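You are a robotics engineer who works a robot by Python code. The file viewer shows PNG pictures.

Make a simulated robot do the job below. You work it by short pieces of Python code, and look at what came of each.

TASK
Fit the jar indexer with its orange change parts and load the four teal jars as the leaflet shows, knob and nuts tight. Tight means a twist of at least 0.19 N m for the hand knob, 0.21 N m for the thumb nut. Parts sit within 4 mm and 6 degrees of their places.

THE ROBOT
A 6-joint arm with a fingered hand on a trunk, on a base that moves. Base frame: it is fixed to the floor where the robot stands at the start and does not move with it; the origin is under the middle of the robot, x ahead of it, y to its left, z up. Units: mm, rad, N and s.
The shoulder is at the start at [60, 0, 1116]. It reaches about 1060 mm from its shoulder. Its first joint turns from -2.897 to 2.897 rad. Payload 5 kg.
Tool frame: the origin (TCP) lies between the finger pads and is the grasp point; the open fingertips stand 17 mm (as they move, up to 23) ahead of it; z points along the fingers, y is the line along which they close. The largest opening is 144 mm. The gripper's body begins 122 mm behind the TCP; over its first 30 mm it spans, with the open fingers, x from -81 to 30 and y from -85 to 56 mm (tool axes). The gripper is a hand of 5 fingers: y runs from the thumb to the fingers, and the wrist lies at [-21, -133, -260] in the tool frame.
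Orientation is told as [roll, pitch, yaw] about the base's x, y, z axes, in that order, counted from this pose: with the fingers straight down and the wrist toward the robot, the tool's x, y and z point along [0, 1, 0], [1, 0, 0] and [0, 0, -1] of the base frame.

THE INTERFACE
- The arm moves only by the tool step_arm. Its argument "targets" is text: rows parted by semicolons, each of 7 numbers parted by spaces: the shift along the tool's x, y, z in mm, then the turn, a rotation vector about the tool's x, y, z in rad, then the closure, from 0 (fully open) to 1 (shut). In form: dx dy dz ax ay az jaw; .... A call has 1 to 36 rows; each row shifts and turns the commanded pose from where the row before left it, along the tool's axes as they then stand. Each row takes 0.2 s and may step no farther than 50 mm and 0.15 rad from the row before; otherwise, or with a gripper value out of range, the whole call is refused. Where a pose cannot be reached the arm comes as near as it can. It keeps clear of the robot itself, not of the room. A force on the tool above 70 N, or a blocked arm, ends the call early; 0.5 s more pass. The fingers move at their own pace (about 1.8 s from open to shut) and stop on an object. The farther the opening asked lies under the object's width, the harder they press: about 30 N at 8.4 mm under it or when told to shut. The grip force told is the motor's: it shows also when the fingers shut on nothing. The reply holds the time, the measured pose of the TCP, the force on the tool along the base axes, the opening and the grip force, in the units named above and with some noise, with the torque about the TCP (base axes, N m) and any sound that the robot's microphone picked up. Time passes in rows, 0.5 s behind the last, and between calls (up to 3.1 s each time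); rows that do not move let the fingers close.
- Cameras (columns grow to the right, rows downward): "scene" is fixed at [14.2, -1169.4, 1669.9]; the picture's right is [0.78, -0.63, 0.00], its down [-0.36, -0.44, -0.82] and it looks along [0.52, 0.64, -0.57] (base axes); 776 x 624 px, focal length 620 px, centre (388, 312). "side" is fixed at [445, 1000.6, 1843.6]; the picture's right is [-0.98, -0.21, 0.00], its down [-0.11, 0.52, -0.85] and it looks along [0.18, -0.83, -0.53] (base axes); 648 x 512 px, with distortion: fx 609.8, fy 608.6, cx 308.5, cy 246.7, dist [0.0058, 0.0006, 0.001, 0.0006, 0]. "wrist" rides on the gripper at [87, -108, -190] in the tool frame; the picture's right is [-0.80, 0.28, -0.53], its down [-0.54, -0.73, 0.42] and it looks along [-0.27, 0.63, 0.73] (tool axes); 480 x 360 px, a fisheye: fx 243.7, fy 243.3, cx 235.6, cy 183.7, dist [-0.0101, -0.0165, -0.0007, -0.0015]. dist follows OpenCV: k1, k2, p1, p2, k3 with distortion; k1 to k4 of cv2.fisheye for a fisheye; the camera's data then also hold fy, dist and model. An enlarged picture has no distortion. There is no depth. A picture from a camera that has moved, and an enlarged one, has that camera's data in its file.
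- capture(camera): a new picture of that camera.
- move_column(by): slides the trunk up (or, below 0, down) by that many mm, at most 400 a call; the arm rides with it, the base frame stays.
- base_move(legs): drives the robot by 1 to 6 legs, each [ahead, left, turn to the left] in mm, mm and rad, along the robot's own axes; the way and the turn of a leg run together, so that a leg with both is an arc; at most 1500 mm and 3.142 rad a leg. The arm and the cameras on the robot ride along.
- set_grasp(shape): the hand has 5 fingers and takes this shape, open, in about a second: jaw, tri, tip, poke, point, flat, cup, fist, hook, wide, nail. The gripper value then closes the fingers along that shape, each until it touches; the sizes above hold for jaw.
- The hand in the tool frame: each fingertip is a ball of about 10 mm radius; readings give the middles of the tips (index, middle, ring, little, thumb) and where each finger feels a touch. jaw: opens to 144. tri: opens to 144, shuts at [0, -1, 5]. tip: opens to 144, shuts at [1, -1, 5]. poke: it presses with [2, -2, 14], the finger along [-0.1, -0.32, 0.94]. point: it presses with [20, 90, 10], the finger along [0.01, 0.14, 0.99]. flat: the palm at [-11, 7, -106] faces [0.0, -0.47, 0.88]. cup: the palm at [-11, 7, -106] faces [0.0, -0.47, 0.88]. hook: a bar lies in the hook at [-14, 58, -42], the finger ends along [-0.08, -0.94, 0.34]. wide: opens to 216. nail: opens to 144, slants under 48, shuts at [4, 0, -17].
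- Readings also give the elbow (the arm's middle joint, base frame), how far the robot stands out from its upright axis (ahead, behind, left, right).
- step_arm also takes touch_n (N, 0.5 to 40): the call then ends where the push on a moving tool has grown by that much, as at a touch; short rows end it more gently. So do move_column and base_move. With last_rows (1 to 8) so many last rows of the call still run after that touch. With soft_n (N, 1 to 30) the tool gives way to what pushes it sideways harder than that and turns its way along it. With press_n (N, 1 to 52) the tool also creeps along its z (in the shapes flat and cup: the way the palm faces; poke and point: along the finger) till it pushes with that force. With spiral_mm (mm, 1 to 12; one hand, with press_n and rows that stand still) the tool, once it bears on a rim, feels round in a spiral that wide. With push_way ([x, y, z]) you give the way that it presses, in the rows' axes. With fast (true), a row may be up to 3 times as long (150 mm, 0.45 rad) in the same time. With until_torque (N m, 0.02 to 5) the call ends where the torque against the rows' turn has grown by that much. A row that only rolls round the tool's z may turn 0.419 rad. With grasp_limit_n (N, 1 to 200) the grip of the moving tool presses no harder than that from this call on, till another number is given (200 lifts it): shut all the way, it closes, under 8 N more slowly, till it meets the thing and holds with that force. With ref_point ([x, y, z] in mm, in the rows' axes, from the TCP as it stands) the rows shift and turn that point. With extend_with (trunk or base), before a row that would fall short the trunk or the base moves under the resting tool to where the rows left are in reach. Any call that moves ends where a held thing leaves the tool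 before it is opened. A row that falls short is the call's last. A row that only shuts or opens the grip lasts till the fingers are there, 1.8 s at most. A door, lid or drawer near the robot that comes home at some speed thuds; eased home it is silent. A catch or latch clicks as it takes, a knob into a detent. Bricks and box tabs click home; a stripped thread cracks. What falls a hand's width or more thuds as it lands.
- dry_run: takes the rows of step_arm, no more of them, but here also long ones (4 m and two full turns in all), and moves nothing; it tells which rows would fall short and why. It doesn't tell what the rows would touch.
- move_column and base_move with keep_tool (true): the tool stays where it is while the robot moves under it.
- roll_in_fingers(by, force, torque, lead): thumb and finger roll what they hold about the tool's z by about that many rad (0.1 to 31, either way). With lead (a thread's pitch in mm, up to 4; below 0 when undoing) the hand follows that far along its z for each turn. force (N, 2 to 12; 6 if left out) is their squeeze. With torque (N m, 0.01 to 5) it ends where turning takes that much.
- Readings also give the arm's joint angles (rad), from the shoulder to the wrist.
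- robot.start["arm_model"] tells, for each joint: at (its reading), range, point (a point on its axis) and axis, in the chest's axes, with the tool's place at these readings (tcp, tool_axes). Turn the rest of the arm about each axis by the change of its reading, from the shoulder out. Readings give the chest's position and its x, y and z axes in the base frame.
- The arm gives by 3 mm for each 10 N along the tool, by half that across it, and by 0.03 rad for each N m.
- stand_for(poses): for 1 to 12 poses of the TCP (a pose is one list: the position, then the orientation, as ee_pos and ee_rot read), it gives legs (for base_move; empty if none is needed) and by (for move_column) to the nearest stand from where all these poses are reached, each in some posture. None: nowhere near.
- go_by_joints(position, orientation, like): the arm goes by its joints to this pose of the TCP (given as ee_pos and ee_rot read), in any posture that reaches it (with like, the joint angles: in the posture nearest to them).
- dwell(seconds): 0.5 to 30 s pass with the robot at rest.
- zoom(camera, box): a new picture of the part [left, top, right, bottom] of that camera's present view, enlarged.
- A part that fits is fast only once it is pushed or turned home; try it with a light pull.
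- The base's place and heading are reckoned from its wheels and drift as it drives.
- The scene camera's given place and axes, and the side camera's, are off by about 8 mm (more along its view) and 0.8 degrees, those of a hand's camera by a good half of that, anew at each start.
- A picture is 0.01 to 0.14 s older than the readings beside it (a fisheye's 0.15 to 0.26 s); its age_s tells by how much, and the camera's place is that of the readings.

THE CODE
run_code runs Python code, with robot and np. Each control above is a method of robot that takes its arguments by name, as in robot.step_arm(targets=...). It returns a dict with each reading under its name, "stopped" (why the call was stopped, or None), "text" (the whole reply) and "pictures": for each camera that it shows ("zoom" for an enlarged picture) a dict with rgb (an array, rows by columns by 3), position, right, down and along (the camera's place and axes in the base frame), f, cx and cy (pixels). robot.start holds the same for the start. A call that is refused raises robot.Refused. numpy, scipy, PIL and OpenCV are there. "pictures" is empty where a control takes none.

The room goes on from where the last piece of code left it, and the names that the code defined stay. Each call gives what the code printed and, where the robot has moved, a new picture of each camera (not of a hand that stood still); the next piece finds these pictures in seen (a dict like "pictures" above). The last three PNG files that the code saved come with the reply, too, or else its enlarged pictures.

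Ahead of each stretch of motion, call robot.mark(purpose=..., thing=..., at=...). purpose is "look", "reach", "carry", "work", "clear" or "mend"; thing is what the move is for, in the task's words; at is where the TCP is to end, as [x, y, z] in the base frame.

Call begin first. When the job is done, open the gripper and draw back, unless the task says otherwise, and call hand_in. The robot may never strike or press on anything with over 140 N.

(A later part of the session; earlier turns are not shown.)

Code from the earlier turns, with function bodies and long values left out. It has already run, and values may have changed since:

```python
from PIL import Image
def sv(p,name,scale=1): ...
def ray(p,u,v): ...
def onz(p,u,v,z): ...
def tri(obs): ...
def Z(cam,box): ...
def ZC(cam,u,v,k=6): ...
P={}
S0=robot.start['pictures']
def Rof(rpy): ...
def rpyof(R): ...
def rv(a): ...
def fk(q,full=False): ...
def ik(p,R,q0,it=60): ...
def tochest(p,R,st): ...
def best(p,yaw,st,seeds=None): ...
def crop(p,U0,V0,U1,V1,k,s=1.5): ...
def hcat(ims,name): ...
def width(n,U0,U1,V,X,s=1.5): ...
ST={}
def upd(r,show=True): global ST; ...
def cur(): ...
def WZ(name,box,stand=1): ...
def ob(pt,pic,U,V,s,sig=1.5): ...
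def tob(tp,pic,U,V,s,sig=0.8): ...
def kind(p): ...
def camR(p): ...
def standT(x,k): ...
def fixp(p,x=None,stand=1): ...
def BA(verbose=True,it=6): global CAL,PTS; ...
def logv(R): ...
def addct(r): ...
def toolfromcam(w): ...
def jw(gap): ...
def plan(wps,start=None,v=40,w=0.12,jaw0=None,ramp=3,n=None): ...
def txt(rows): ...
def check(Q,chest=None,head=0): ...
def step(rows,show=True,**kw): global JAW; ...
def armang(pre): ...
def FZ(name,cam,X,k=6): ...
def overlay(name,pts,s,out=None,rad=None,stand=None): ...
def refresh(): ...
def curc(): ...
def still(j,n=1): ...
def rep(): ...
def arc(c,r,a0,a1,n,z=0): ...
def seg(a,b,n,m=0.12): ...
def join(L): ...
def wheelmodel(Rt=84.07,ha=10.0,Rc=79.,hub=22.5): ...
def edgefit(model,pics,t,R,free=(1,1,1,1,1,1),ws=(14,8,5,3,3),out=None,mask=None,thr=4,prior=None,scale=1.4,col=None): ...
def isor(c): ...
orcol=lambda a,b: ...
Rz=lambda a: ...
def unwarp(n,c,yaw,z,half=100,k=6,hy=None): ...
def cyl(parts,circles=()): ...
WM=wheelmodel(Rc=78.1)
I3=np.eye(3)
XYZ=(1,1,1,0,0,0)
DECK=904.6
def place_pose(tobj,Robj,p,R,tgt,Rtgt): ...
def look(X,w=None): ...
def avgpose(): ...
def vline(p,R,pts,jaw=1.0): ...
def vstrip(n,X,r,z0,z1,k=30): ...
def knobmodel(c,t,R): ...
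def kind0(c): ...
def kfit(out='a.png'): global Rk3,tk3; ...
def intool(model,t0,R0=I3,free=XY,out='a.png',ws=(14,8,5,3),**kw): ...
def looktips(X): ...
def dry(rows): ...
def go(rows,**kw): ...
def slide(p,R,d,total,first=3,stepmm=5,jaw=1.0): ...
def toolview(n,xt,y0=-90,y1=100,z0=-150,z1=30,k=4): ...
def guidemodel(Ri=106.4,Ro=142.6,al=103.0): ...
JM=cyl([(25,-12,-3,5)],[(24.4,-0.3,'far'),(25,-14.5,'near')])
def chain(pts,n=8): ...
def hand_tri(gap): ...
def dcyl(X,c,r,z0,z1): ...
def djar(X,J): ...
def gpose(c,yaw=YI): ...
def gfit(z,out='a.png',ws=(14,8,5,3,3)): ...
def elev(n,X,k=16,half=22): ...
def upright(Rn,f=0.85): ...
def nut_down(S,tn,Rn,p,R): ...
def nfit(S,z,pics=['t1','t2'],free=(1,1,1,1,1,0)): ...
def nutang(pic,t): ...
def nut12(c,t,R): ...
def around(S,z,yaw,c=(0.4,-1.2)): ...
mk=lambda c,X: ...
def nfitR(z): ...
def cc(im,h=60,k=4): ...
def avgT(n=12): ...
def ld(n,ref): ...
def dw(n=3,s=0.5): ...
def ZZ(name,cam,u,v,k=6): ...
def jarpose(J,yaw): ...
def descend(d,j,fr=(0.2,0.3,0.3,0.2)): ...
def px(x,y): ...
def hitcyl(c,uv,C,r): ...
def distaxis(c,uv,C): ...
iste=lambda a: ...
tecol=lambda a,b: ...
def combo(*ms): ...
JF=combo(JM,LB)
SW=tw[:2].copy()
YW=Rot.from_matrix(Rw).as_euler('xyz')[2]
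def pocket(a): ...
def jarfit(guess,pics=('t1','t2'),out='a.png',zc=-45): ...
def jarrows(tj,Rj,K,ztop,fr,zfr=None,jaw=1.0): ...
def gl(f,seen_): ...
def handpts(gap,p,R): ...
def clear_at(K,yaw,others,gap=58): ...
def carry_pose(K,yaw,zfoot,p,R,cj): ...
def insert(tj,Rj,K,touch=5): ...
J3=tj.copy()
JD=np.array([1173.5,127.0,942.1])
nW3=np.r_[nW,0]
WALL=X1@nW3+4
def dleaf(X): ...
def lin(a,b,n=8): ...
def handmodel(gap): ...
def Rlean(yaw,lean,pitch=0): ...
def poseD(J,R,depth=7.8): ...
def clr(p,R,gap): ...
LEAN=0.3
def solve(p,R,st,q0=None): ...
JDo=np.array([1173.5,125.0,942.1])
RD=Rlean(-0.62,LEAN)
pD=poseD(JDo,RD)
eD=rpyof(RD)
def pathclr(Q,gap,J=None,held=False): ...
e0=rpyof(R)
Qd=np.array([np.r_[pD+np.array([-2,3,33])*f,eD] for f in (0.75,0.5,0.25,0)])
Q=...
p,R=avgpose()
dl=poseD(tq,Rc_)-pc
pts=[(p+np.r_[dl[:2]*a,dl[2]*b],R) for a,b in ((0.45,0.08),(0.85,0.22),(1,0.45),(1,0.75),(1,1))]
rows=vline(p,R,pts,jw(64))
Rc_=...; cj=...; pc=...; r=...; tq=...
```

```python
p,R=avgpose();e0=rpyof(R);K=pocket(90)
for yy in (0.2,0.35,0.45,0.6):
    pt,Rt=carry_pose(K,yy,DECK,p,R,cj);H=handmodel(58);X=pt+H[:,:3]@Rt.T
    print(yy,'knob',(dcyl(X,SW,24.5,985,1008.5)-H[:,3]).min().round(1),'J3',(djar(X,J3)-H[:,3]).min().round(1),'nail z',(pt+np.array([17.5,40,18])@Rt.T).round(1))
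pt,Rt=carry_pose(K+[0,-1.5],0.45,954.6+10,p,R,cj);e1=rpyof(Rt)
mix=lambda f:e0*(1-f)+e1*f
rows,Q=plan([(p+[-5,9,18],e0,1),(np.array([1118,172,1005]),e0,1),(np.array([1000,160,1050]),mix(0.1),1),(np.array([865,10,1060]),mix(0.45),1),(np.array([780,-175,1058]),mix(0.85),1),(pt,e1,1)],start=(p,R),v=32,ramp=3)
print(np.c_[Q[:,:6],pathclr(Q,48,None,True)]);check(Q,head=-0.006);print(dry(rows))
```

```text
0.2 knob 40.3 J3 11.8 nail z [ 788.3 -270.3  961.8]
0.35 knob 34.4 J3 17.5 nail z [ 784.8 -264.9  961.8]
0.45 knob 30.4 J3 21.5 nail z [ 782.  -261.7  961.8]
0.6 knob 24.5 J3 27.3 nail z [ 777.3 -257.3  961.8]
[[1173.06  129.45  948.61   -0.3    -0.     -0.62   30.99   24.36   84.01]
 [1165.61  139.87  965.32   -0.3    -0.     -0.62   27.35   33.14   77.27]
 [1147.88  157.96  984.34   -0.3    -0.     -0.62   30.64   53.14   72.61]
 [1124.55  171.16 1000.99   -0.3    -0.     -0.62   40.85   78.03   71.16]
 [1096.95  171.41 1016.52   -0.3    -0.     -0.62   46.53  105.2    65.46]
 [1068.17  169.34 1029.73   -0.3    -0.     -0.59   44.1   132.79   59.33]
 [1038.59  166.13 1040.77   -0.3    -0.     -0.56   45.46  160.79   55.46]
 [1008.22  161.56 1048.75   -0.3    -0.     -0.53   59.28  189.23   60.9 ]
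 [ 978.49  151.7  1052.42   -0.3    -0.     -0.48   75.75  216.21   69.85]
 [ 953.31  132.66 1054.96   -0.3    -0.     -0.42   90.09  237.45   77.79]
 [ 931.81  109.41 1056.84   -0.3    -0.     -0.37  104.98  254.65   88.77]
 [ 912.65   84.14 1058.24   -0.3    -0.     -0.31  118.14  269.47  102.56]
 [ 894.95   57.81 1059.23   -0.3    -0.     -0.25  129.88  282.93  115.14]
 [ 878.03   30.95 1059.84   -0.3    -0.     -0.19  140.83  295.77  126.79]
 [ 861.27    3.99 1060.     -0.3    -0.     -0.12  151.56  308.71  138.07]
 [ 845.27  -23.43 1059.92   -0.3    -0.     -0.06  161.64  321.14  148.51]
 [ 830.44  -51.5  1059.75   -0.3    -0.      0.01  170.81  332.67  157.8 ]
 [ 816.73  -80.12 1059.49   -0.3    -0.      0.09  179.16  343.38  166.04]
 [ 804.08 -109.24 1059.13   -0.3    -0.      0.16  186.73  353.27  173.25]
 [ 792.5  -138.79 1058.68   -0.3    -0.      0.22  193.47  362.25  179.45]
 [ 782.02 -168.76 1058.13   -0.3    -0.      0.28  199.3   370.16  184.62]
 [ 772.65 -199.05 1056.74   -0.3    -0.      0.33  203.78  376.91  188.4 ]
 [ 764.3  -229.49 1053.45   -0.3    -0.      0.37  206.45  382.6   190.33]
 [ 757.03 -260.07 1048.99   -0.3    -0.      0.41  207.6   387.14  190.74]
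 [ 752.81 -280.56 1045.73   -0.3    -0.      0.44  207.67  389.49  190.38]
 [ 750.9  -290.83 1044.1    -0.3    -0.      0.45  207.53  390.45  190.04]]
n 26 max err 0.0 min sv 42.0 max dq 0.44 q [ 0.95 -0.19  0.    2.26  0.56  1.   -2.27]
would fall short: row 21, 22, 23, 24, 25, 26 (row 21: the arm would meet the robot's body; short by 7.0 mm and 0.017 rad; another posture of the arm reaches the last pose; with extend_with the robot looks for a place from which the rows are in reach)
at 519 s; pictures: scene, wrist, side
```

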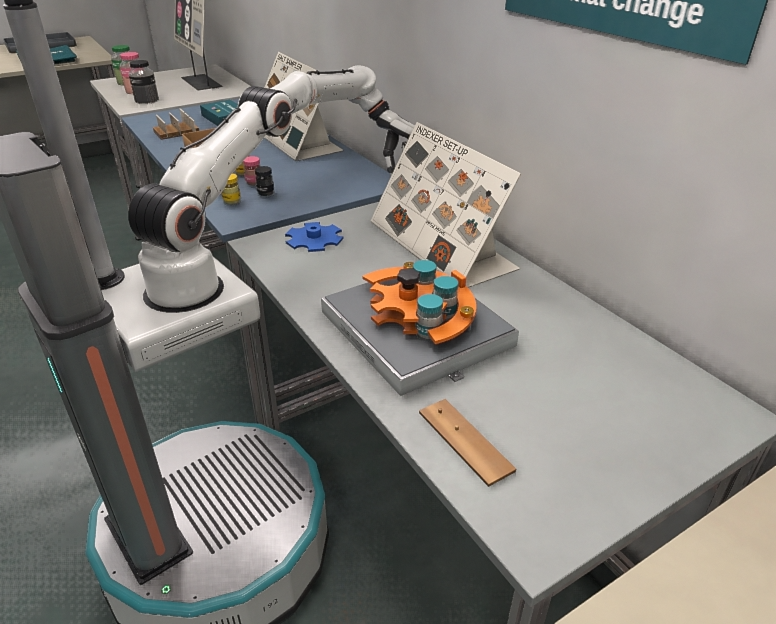

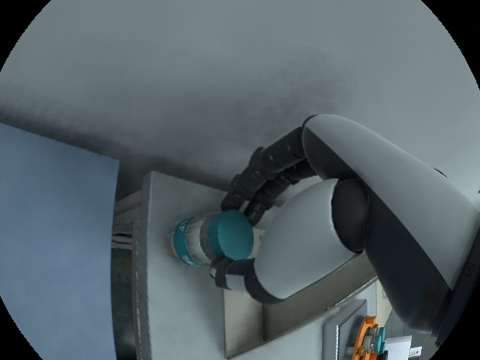

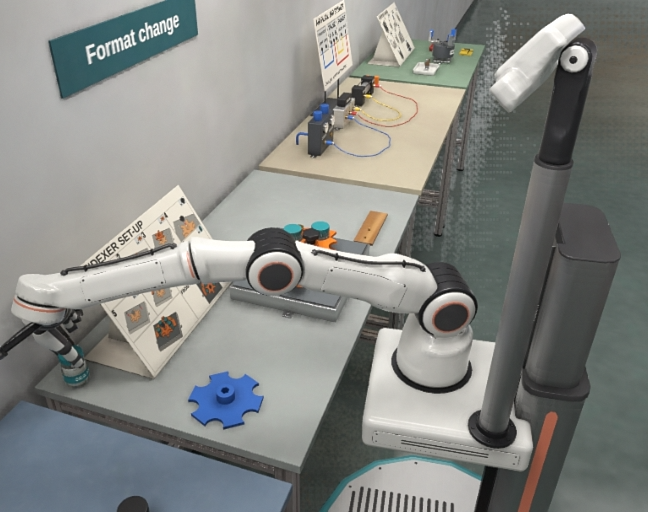

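```python
def qpath(Q,head=-0.006):
    q=np.array(ST['joint angles']);c=ST['chest position'];out=[]
    for k in Q:
        pc_,Rc=tochest(k[:3],Rof(k[3:6]),(c[0],c[1],head,c[2]));q,e,s=ik(pc_,Rc,q);out.append(np.r_[q[[0,1,3,4,5,6]],s])
    return np.array(out)
for yP in (0.45,0.35):
    pt,Rt=carry_pose(K+[0,-1.5],yP,954.6+10,p,R,cj);e1=rpyof(Rt)
    rows,Q=plan([(p+[-5,9,18],e0,1),(np.array([1118,172,1005]),e0,1),(np.array([1005,155,1050]),mix(0.1),1),(np.array([940,20,1060]),mix(0.45),1),(np.array([895,-125,1060]),mix(0.75),1),(np.array([825,-238,1056]),mix(0.93),1),(pt,e1,1)],start=(p,R),v=32,ramp=3)
    dn=vline(pt,Rt,[(pt-[0,0,32],Rt),(pt-[0,0,64],Rt)])
    print(yP,len(rows),dry(np.vstack([rows,dn])))
    if yP==0.45: print(np.c_[Q[:,[0,1,2,5]],pathclr(Q,48,None,True)[:,[0,2]],qpath(Q)])
```

```text
0.45 26 every row is in reach
[[1173.07  129.42  948.55   -0.62   31.     84.03   -0.37    1.09    0.65   -1.17    1.55    0.59   42.04]
 [1165.69  139.78  965.19   -0.62   27.39   77.31   -0.39    1.06    0.66   -1.18    1.59    0.58   42.63]
 [1148.06  157.78  984.08   -0.62   30.53   72.64   -0.42    1.      0.73   -1.19    1.61    0.59   47.96]
 [1124.95  171.06 1000.66   -0.62   40.8    71.21   -0.45    0.91    0.84   -1.2     1.61    0.63   56.78]
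 [1097.54  171.21 1016.1    -0.62   46.04   65.34   -0.47    0.8     1.     -1.19    1.58    0.69   68.89]
 [1068.84  168.4  1028.92   -0.6    43.15   58.48   -0.48    0.68    1.16   -1.18    1.53    0.73   80.06]
 [1039.62  163.92 1039.98   -0.57   42.83   53.07   -0.49    0.57    1.31   -1.17    1.48    0.77   89.76]
 [1010.2   156.85 1048.86   -0.52   54.92   56.07   -0.51    0.46    1.45   -1.16    1.42    0.79   98.54]
 [ 986.35  137.92 1053.68   -0.45   64.29   56.35   -0.49    0.34    1.61   -1.14    1.32    0.79  106.42]
 [ 971.82  110.09 1056.47   -0.37   70.59   55.33   -0.45    0.24    1.74   -1.11    1.2     0.77  110.43]
 [ 960.66   80.63 1058.33   -0.29   76.25   60.9    -0.4     0.15    1.85   -1.08    1.08    0.72  109.2 ]
 [ 950.66   50.71 1059.51   -0.22   80.85   66.52   -0.33    0.07    1.94   -1.03    0.96    0.65  101.74]
 [ 940.33   20.88 1060.     -0.14   85.69   72.07   -0.26    0.      2.02   -0.97    0.84    0.55   90.44]
 [ 930.24   -9.02 1060.     -0.07   90.36   77.18   -0.17   -0.06    2.09   -0.88    0.72    0.42   77.94]
 [ 921.7   -39.4  1060.      0.     93.9    80.89   -0.08   -0.11    2.14   -0.74    0.62    0.23   65.89]
 [ 913.48  -69.88 1060.      0.07   97.39   84.32    0.03   -0.15    2.17   -0.54    0.53   -0.04   55.94]
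 [ 904.35 -100.1  1060.      0.13  101.9    88.57    0.13   -0.17    2.2    -0.28    0.48   -0.37   49.94]
 [ 893.04 -129.55 1059.99    0.19  108.53   94.78    0.24   -0.19    2.21   -0.01    0.48   -0.75   49.16]
 [ 879.5  -158.06 1059.63    0.24  117.11  102.85    0.35   -0.2     2.22    0.22    0.52   -1.1    53.14]
 [ 864.11 -185.61 1058.83    0.29  127.25  112.41    0.46   -0.2     2.23    0.38    0.58   -1.39   60.39]
 [ 846.65 -211.87 1057.65    0.33  139.19  123.72    0.56   -0.2     2.23    0.48    0.67   -1.63   69.35]
 [ 826.67 -236.23 1056.13    0.37  153.35  137.26    0.67   -0.19    2.23    0.53    0.76   -1.83   78.76]
 [ 803.58 -257.53 1053.43    0.4   169.91  153.25    0.76   -0.19    2.23    0.56    0.85   -2.     87.6 ]
 [ 778.05 -275.57 1049.12    0.43  188.07  170.91    0.86   -0.19    2.24    0.57    0.93   -2.14   95.4 ]
 [ 760.1  -286.03 1045.81    0.44  200.91  183.46    0.92   -0.19    2.25    0.56    0.98   -2.23  100.02]
 [ 750.9  -290.83 1044.1     0.45  207.53  190.04    0.95   -0.19    2.26    0.56    1.     -2.27  102.13]]
0.35 26 every row is in reach
at 519 s; pictures: scene, wrist, side
```

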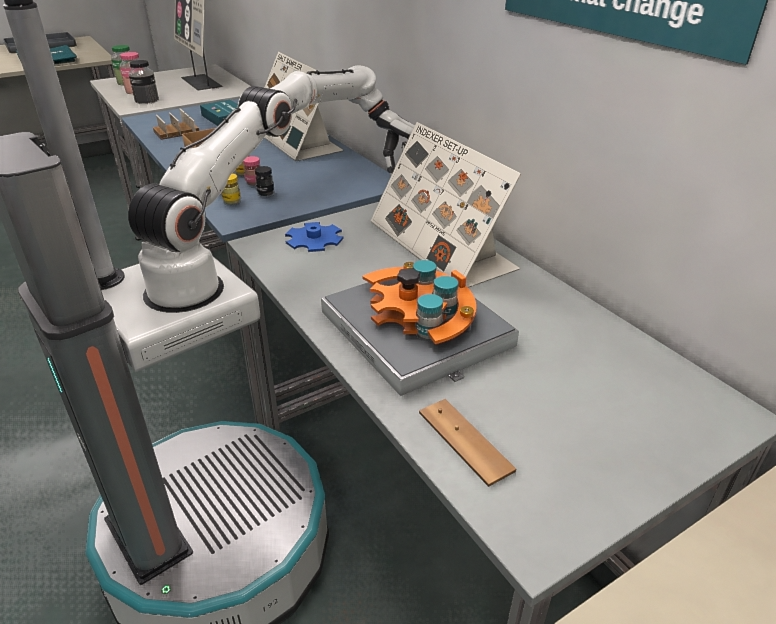

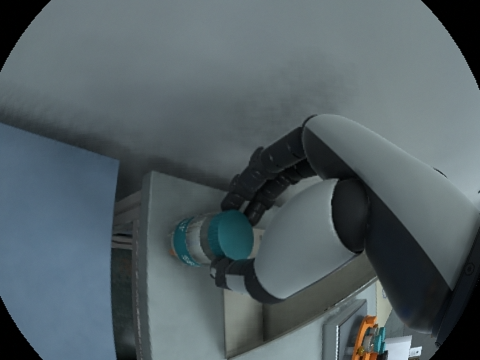

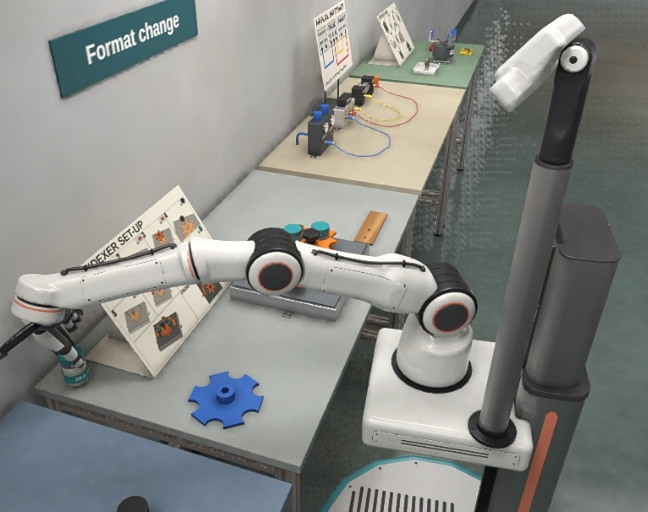

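```python
pt,Rt=carry_pose(K+[0,-1.5],0.45,954.6+10,p,R,cj);e1=rpyof(Rt)
rows,Q=plan([(p+[-5,9,18],e0,1),(np.array([1118,172,1005]),e0,1),(np.array([1005,158,1050]),mix(0.1),1),(np.array([938,20,1060]),mix(0.45),1),(np.array([895,-125,1060]),mix(0.75),1),(np.array([825,-238,1056]),mix(0.93),1),(pt,e1,1)],start=(p,R),v=26,ramp=3)
print(len(rows))
robot.mark(purpose='carry',thing='teal jar',at=[float(K[0]),float(K[1])+1,984.0])
r=go(rows)
p,R=avgpose()
tj,Rj=jarfit(p+R@cj+[0,1.5,0]);print('pocket',K,'pred',p+R@cj)
```

```text
32
time_s: 526.7
ee_pos: [750.0, -292.8, 1044.2]
ee_rot: [-0.297, -0.003, 0.448]
ft_force: [0.3, 0.0, -2.5]
wrist_torque: [-0.02, 0.02, -0.04]
finger_gap: 40.2
gripper_force: 18.4
shape: tri
fingertips: [[11.7, 28.9, 6.0], [-12.6, 29.7, 4.7], [-36.2, -6.2, -92.7], [-51.7, -7.5, -100.2], [-0.6, -34.1, 4.1]]
touch: [[9.3, 23.6, 6.8], [-9.7, 22.6, 4.2], -, -, [0.8, -25.5, 3.4]]
joint angles: [0.944, -0.187, 0.0, 2.253, 0.559, 0.998, -2.255]
joints allow a turn about the tool's z of: [0.698, -1.047]
chest position: [340.7, -14.4, 1105.3]
fit [ 751.41 -290.57 1046.75] rpy [-2.    0.01  0.  ] n [79, 81] med [0.14, 0.09]
foot [ 751.4  -293.44  964.3 ]
pocket [ 750.91 -291.  ] pred [ 750.01 -293.5  1046.89]
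at 527 s; pictures: scene, wrist, side, a.png
```

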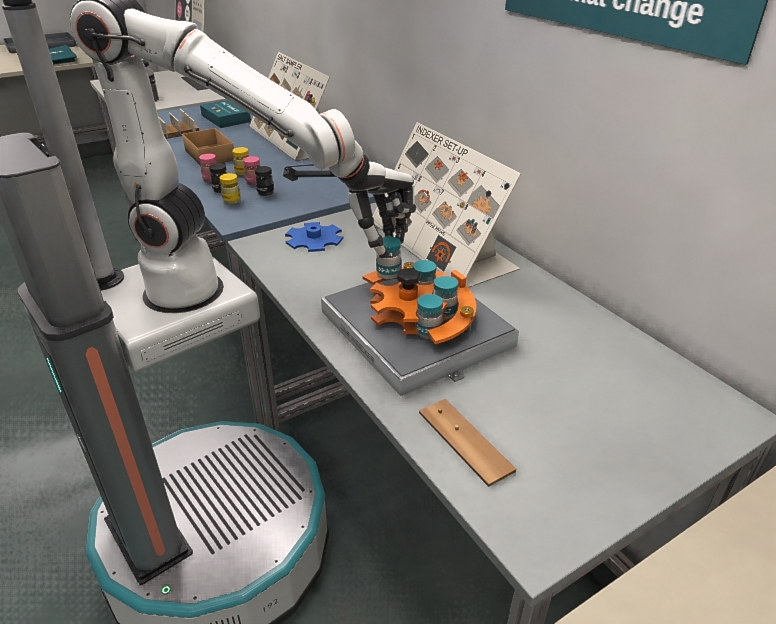

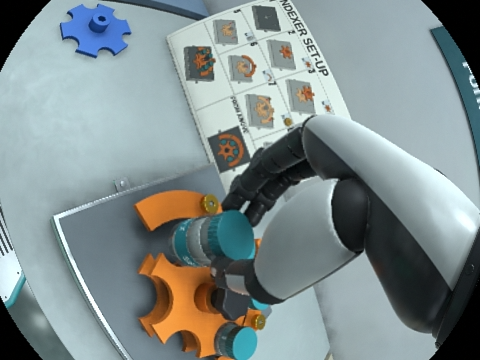

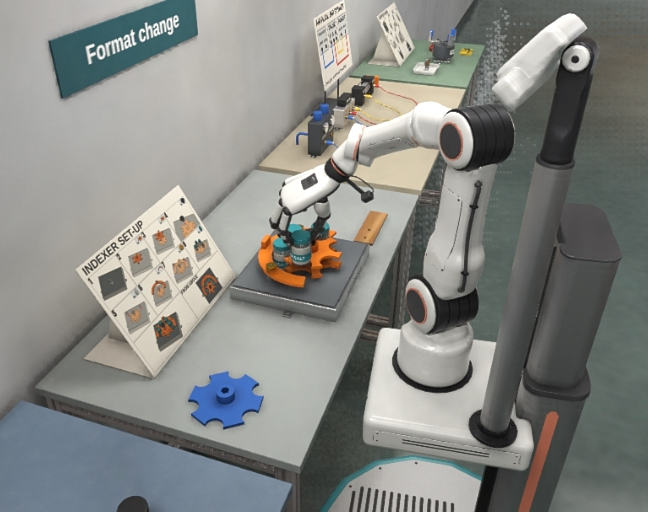

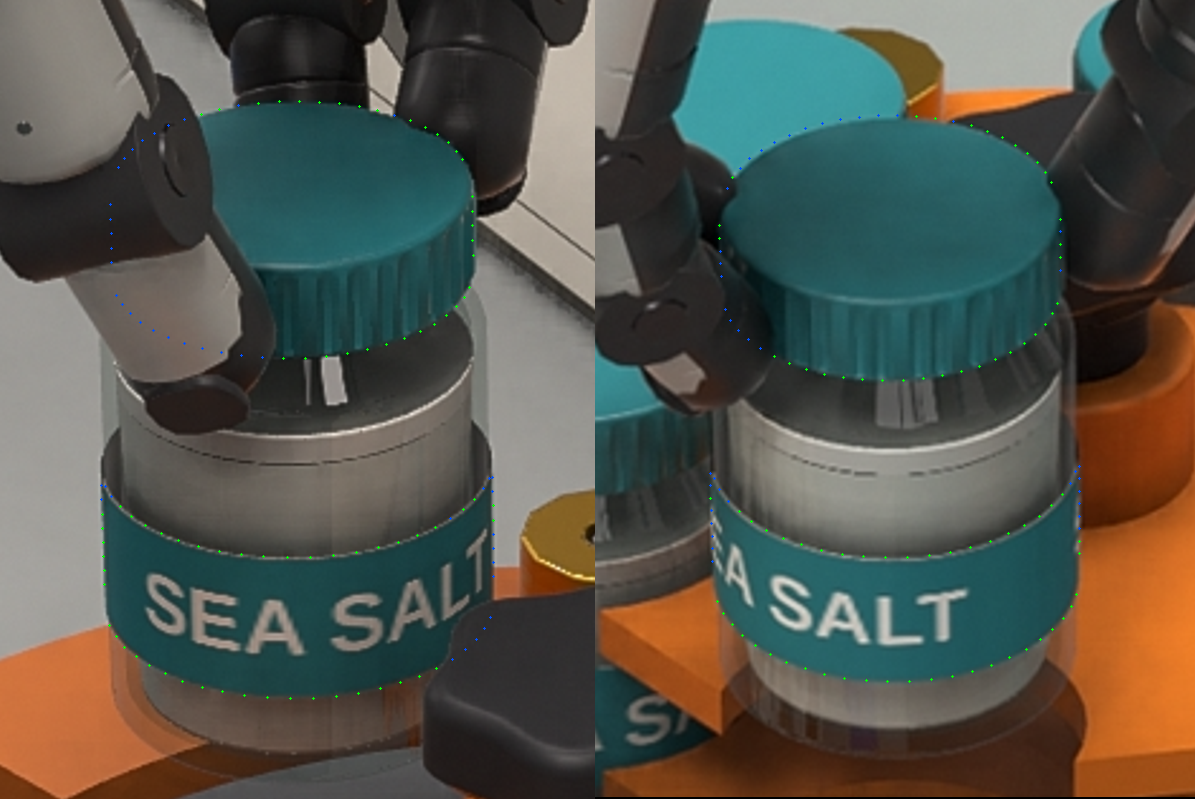

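```python
Rj=rv(np.radians([0.05,-0.15,0]))@Rj
r=insert(tj,Rj,K)
p,R=avgpose()
tj,Rj=jarfit(p+R@cj+[1,2.5,0])
```

```text
time_s: 530.6
ee_pos: [749.2, -293.6, 985.4]
ee_rot: [-0.265, -0.014, 0.449]
ft_force: [-0.1, -0.3, -0.6]
wrist_torque: [0.0, -0.01, 0.02]
finger_gap: 39.9
gripper_force: 18.4
shape: tri
fingertips: [[11.7, 28.9, 6.0], [-12.6, 29.7, 4.7], [-36.2, -6.2, -92.7], [-51.7, -7.5, -100.2], [-0.6, -34.1, 4.1]]
touch: [[9.1, 23.7, 6.8], [-10.4, 22.5, 4.1], -, -, [-0.9, -26.0, 4.1]]
joint angles: [0.96, -0.075, 0.0, 2.309, 0.702, 0.916, -2.396]
joints allow a turn about the tool's z of: [0.698, -1.047]
chest position: [340.7, -14.4, 1105.2]
stopped in row 16: the force on the tool changed by as much as was asked; the commanded pose now lies on the row's line, as far along as the tool got
fit [ 750.67 -291.81  986.85] rpy [ 0.64 -0.01 -0.  ] n [21, 76] med [0.06, 0.21]
foot [ 750.69 -290.9   904.36]
at 531 s; pictures: scene, wrist, side, a.png
```

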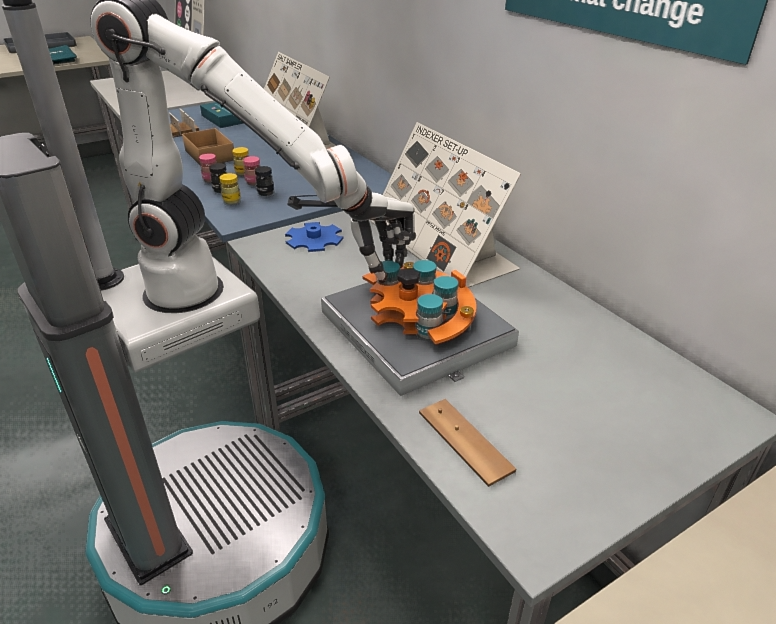

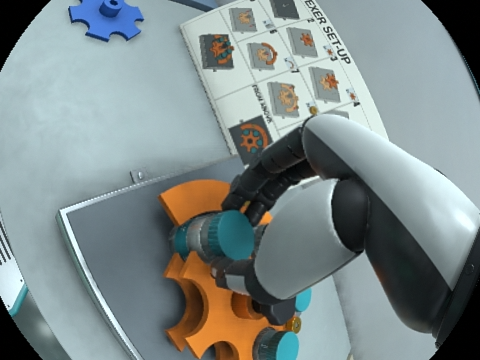

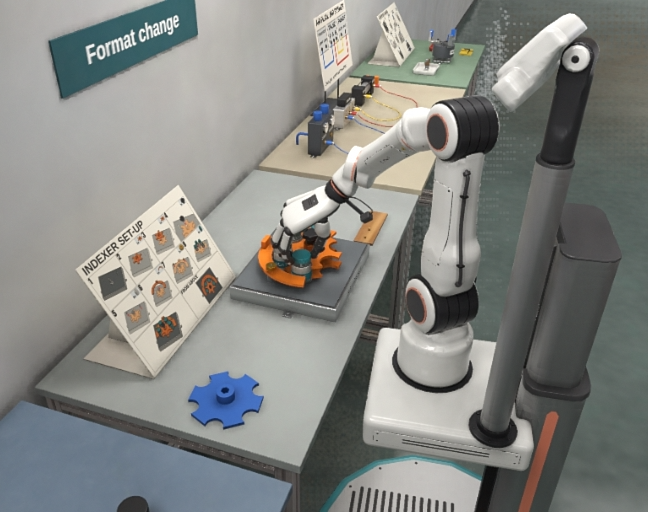

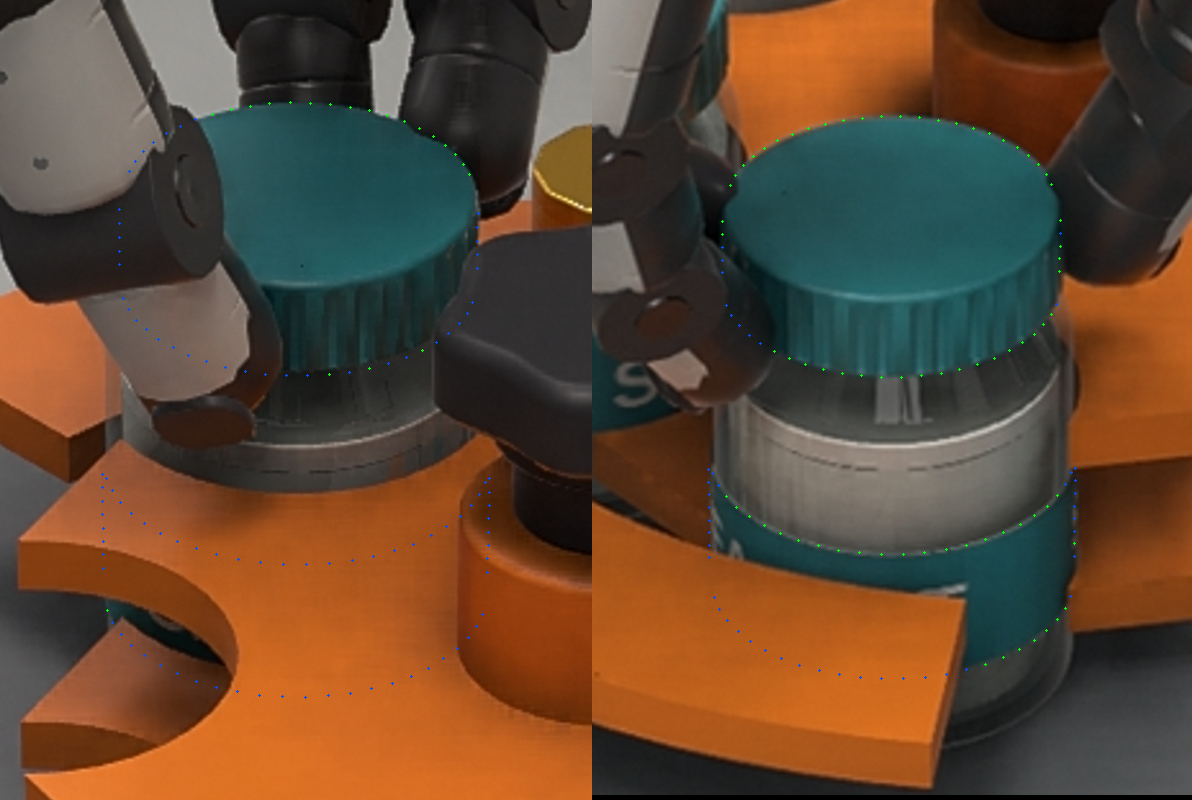

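```python
J4=tj.copy()
p,R=avgpose();e0=rpyof(R)
wps=[(p+[0,0,42],e0,jw(58)),(np.array([790,-262,1085]),e0*[0.7,0.5,0.8],jw(90)),(np.array([860,-190,1150]),np.array([0,0,0.1]),0.0)]
rows,Q=plan(wps,start=(p,R),v=32,ramp=3,jaw0=jw(58))
print(dry(rows),pathclr(Q,144).min(0))
robot.mark(purpose='clear',thing='teal jar',at=[860,-190,1150])
r=step(still(jw(58),1),show=False);print(r['finger_gap'],r.get('touch'),r['stopped'])
assert r['finger_gap']>54 and not r.get('touch')
r=go(rows)
```

```text
every row is in reach [131.3  249.87]
57.3 None None
time_s: 534.8
ee_pos: [861.2, -189.0, 1148.2]
ee_rot: [-0.002, 0.002, 0.1]
ft_force: [-0.3, 0.6, -0.1]
wrist_torque: [-0.05, -0.01, 0.01]
finger_gap: 135.7
gripper_force: 0.0
shape: tri
fingertips: [[12.5, 80.0, 5.4], [-11.5, 81.2, 5.5], [-34.9, -9.8, -77.9], [-52.4, -12.1, -87.3], [-0.2, -81.0, 3.4]]
joint angles: [0.56, -0.161, 0.0, 1.951, 0.223, 1.03, -1.173]
joints allow a turn about the tool's z of: [2.967, -1.396]
chest position: [341.0, -14.2, 1105.3]
at 535 s; pictures: scene, wrist, side
```

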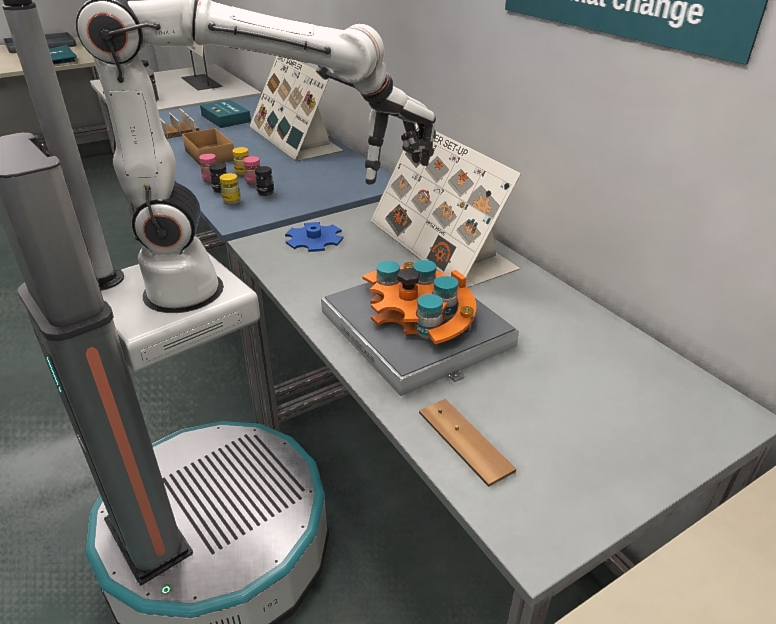

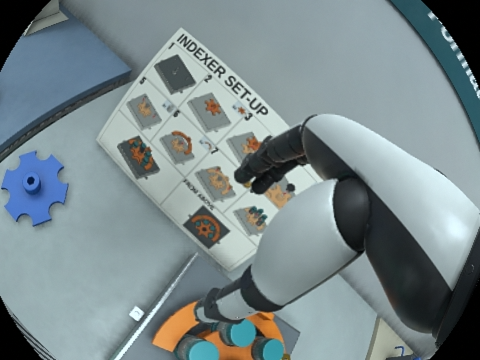

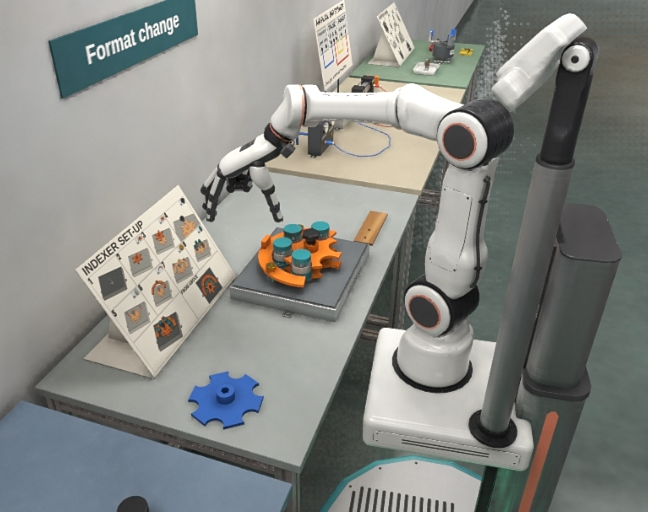

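```python
for a_ in (-90,-30,30,90):
    Kk=pocket(a_);g=np.r_[Kk,DECK+82.5];FZ('t1','scene',g);FZ('t2','side',g)
    t_,R_=edgefit(JM,['t1','t2'],g,I3,free=XYZ,ws=(8,5,3),col=tecol);print(a_,'off pocket',(t_-g).round(2))
g=[SW[0]+20,SW[1],955];FZ('t1','scene',g,5);FZ('t2','side',g,5)
edgefit(WM,['t1','t2'],[SW[0],SW[1],954.6],Rz(YW),free=(1,1,1,0,0,1),ws=(5,3,3),col=orcol)
hcat([Image.fromarray(P['t1']['rgb']),Image.fromarray(P['t2']['rgb'])],'a.png')
WZ('lf',[110,120,240,255]);ZZ('lf2','scene',425,235,6)
hcat([Image.fromarray(P['lf']['rgb']),Image.fromarray(P['lf2']['rgb'])],'b.png')
now=robot.capture(camera='scene')['pictures']['scene']['rgb'];now2=robot.capture(camera='side')['pictures']['side']['rgb']
hcat([Image.fromarray(((now.astype(int)+S0['scene']['rgb'])//2).astype('u1')),Image.fromarray(((now2.astype(int)+S0['side']['rgb'])//2).astype('u1'))],'c.png')
```

```text
fit [ 730.14 -445.51  986.91] rpy [0. 0. 0.] n [42, 38] med [0.17, 0.2]
-90 off pocket [-0.28  0.34 -0.19]
fit [ 802.92 -415.4   986.97] rpy [0. 0. 0.] n [45, 31] med [0.19, 0.21]
-30 off pocket [ 0.32  0.61 -0.13]
fit [ 812.77 -339.19  987.14] rpy [0. 0. 0.] n [39, 44] med [0.26, 0.23]
30 off pocket [-0.06 -0.6   0.04]
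fit [ 750.38 -291.87  987.12] rpy [0. 0. 0.] n [38, 55] med [0.1, 0.2]
90 off pocket [-0.53 -0.87  0.02]
fit [ 740.58 -368.45  954.76] rpy [ 0.    0.   -7.47] n [117, 122] med [0.21, 0.25]
at 538 s; pictures: a.png, b.png, c.png
```

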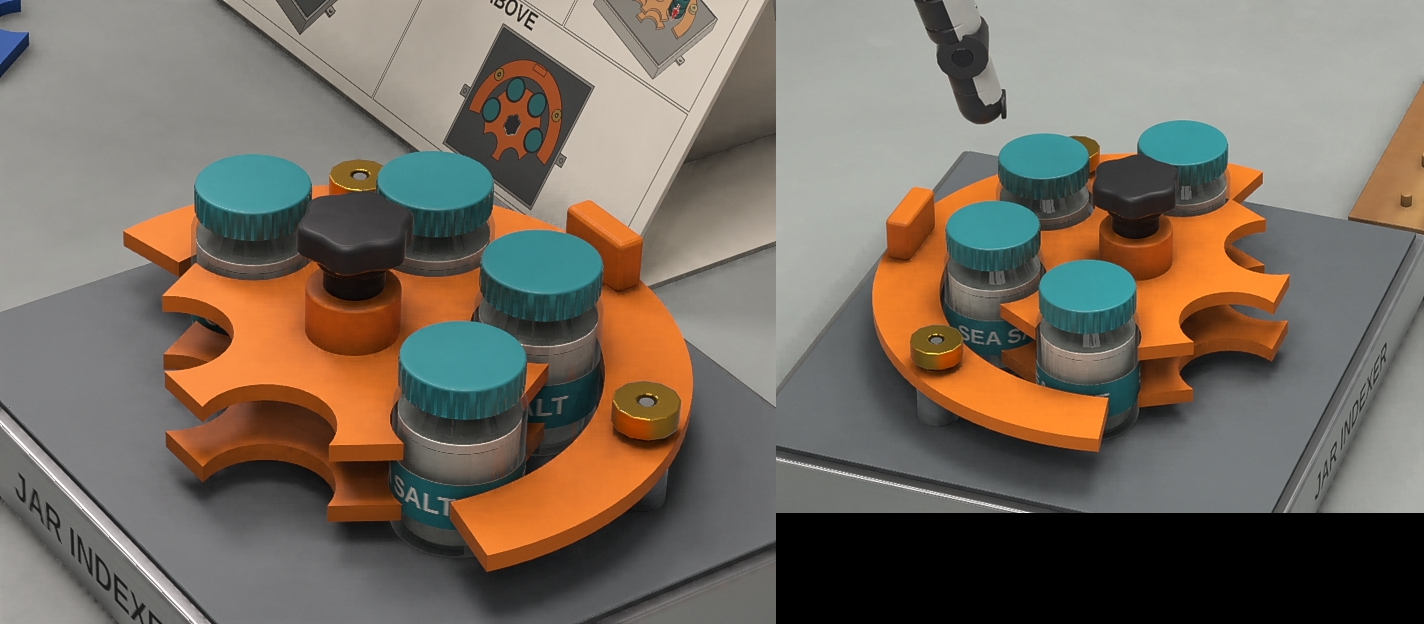

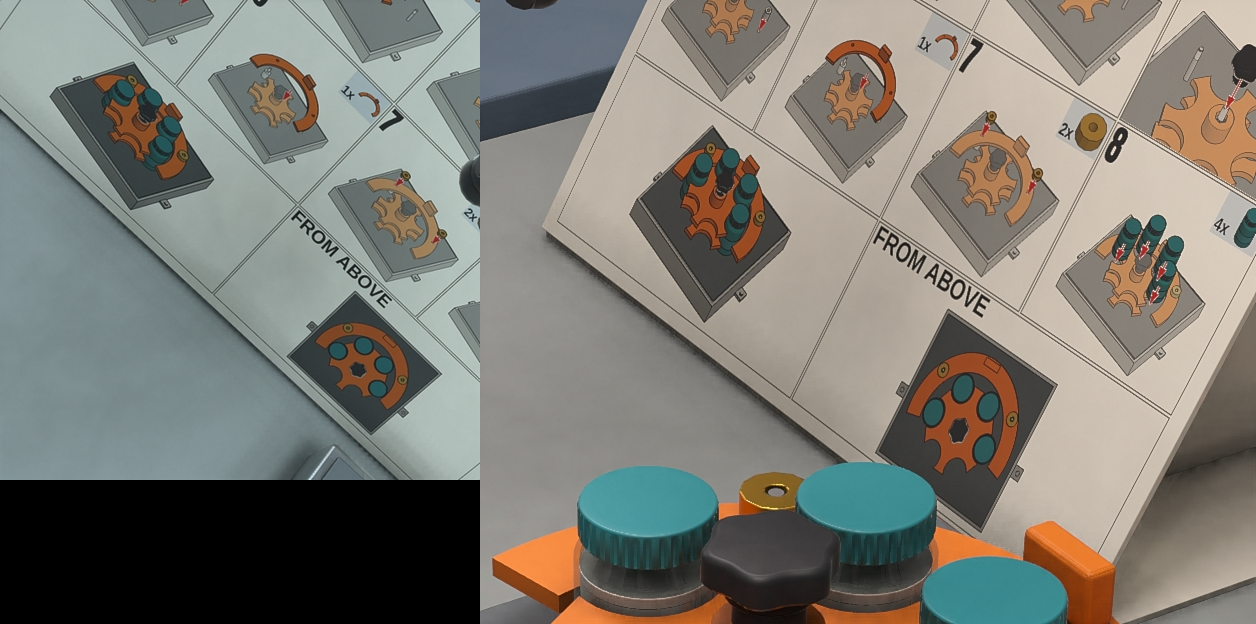

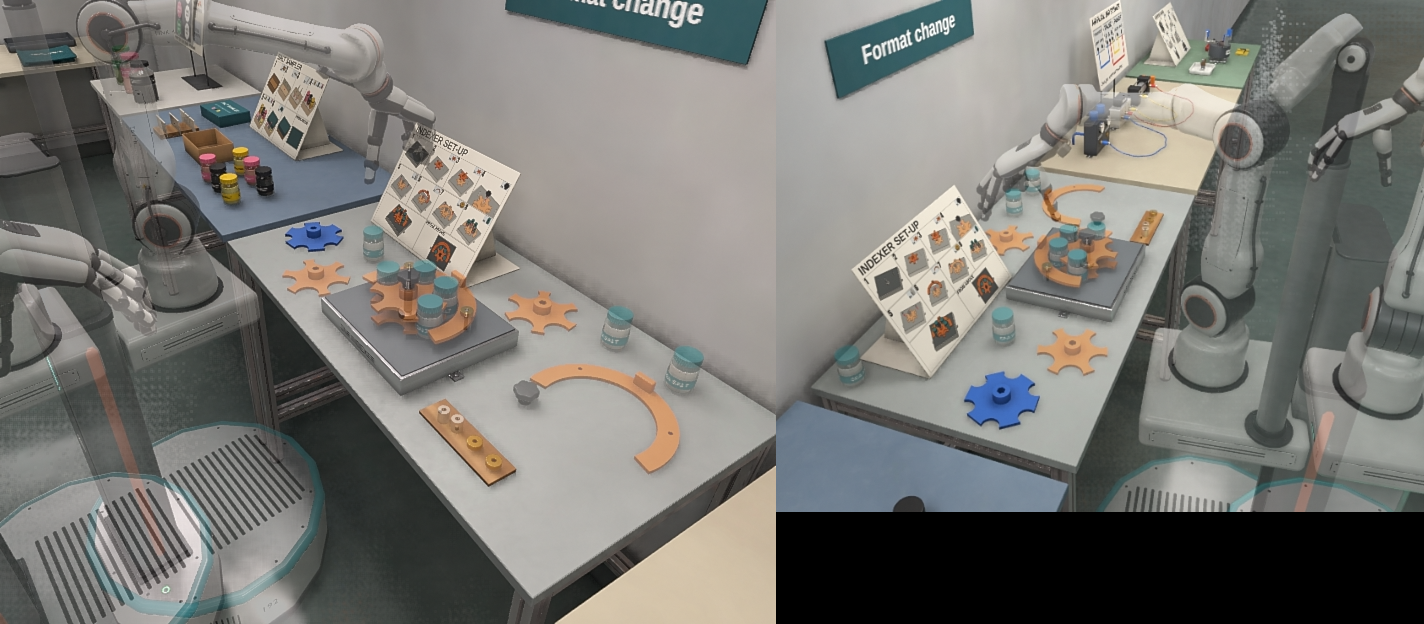

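Request:
hand_in()

```text
Handed in.
```

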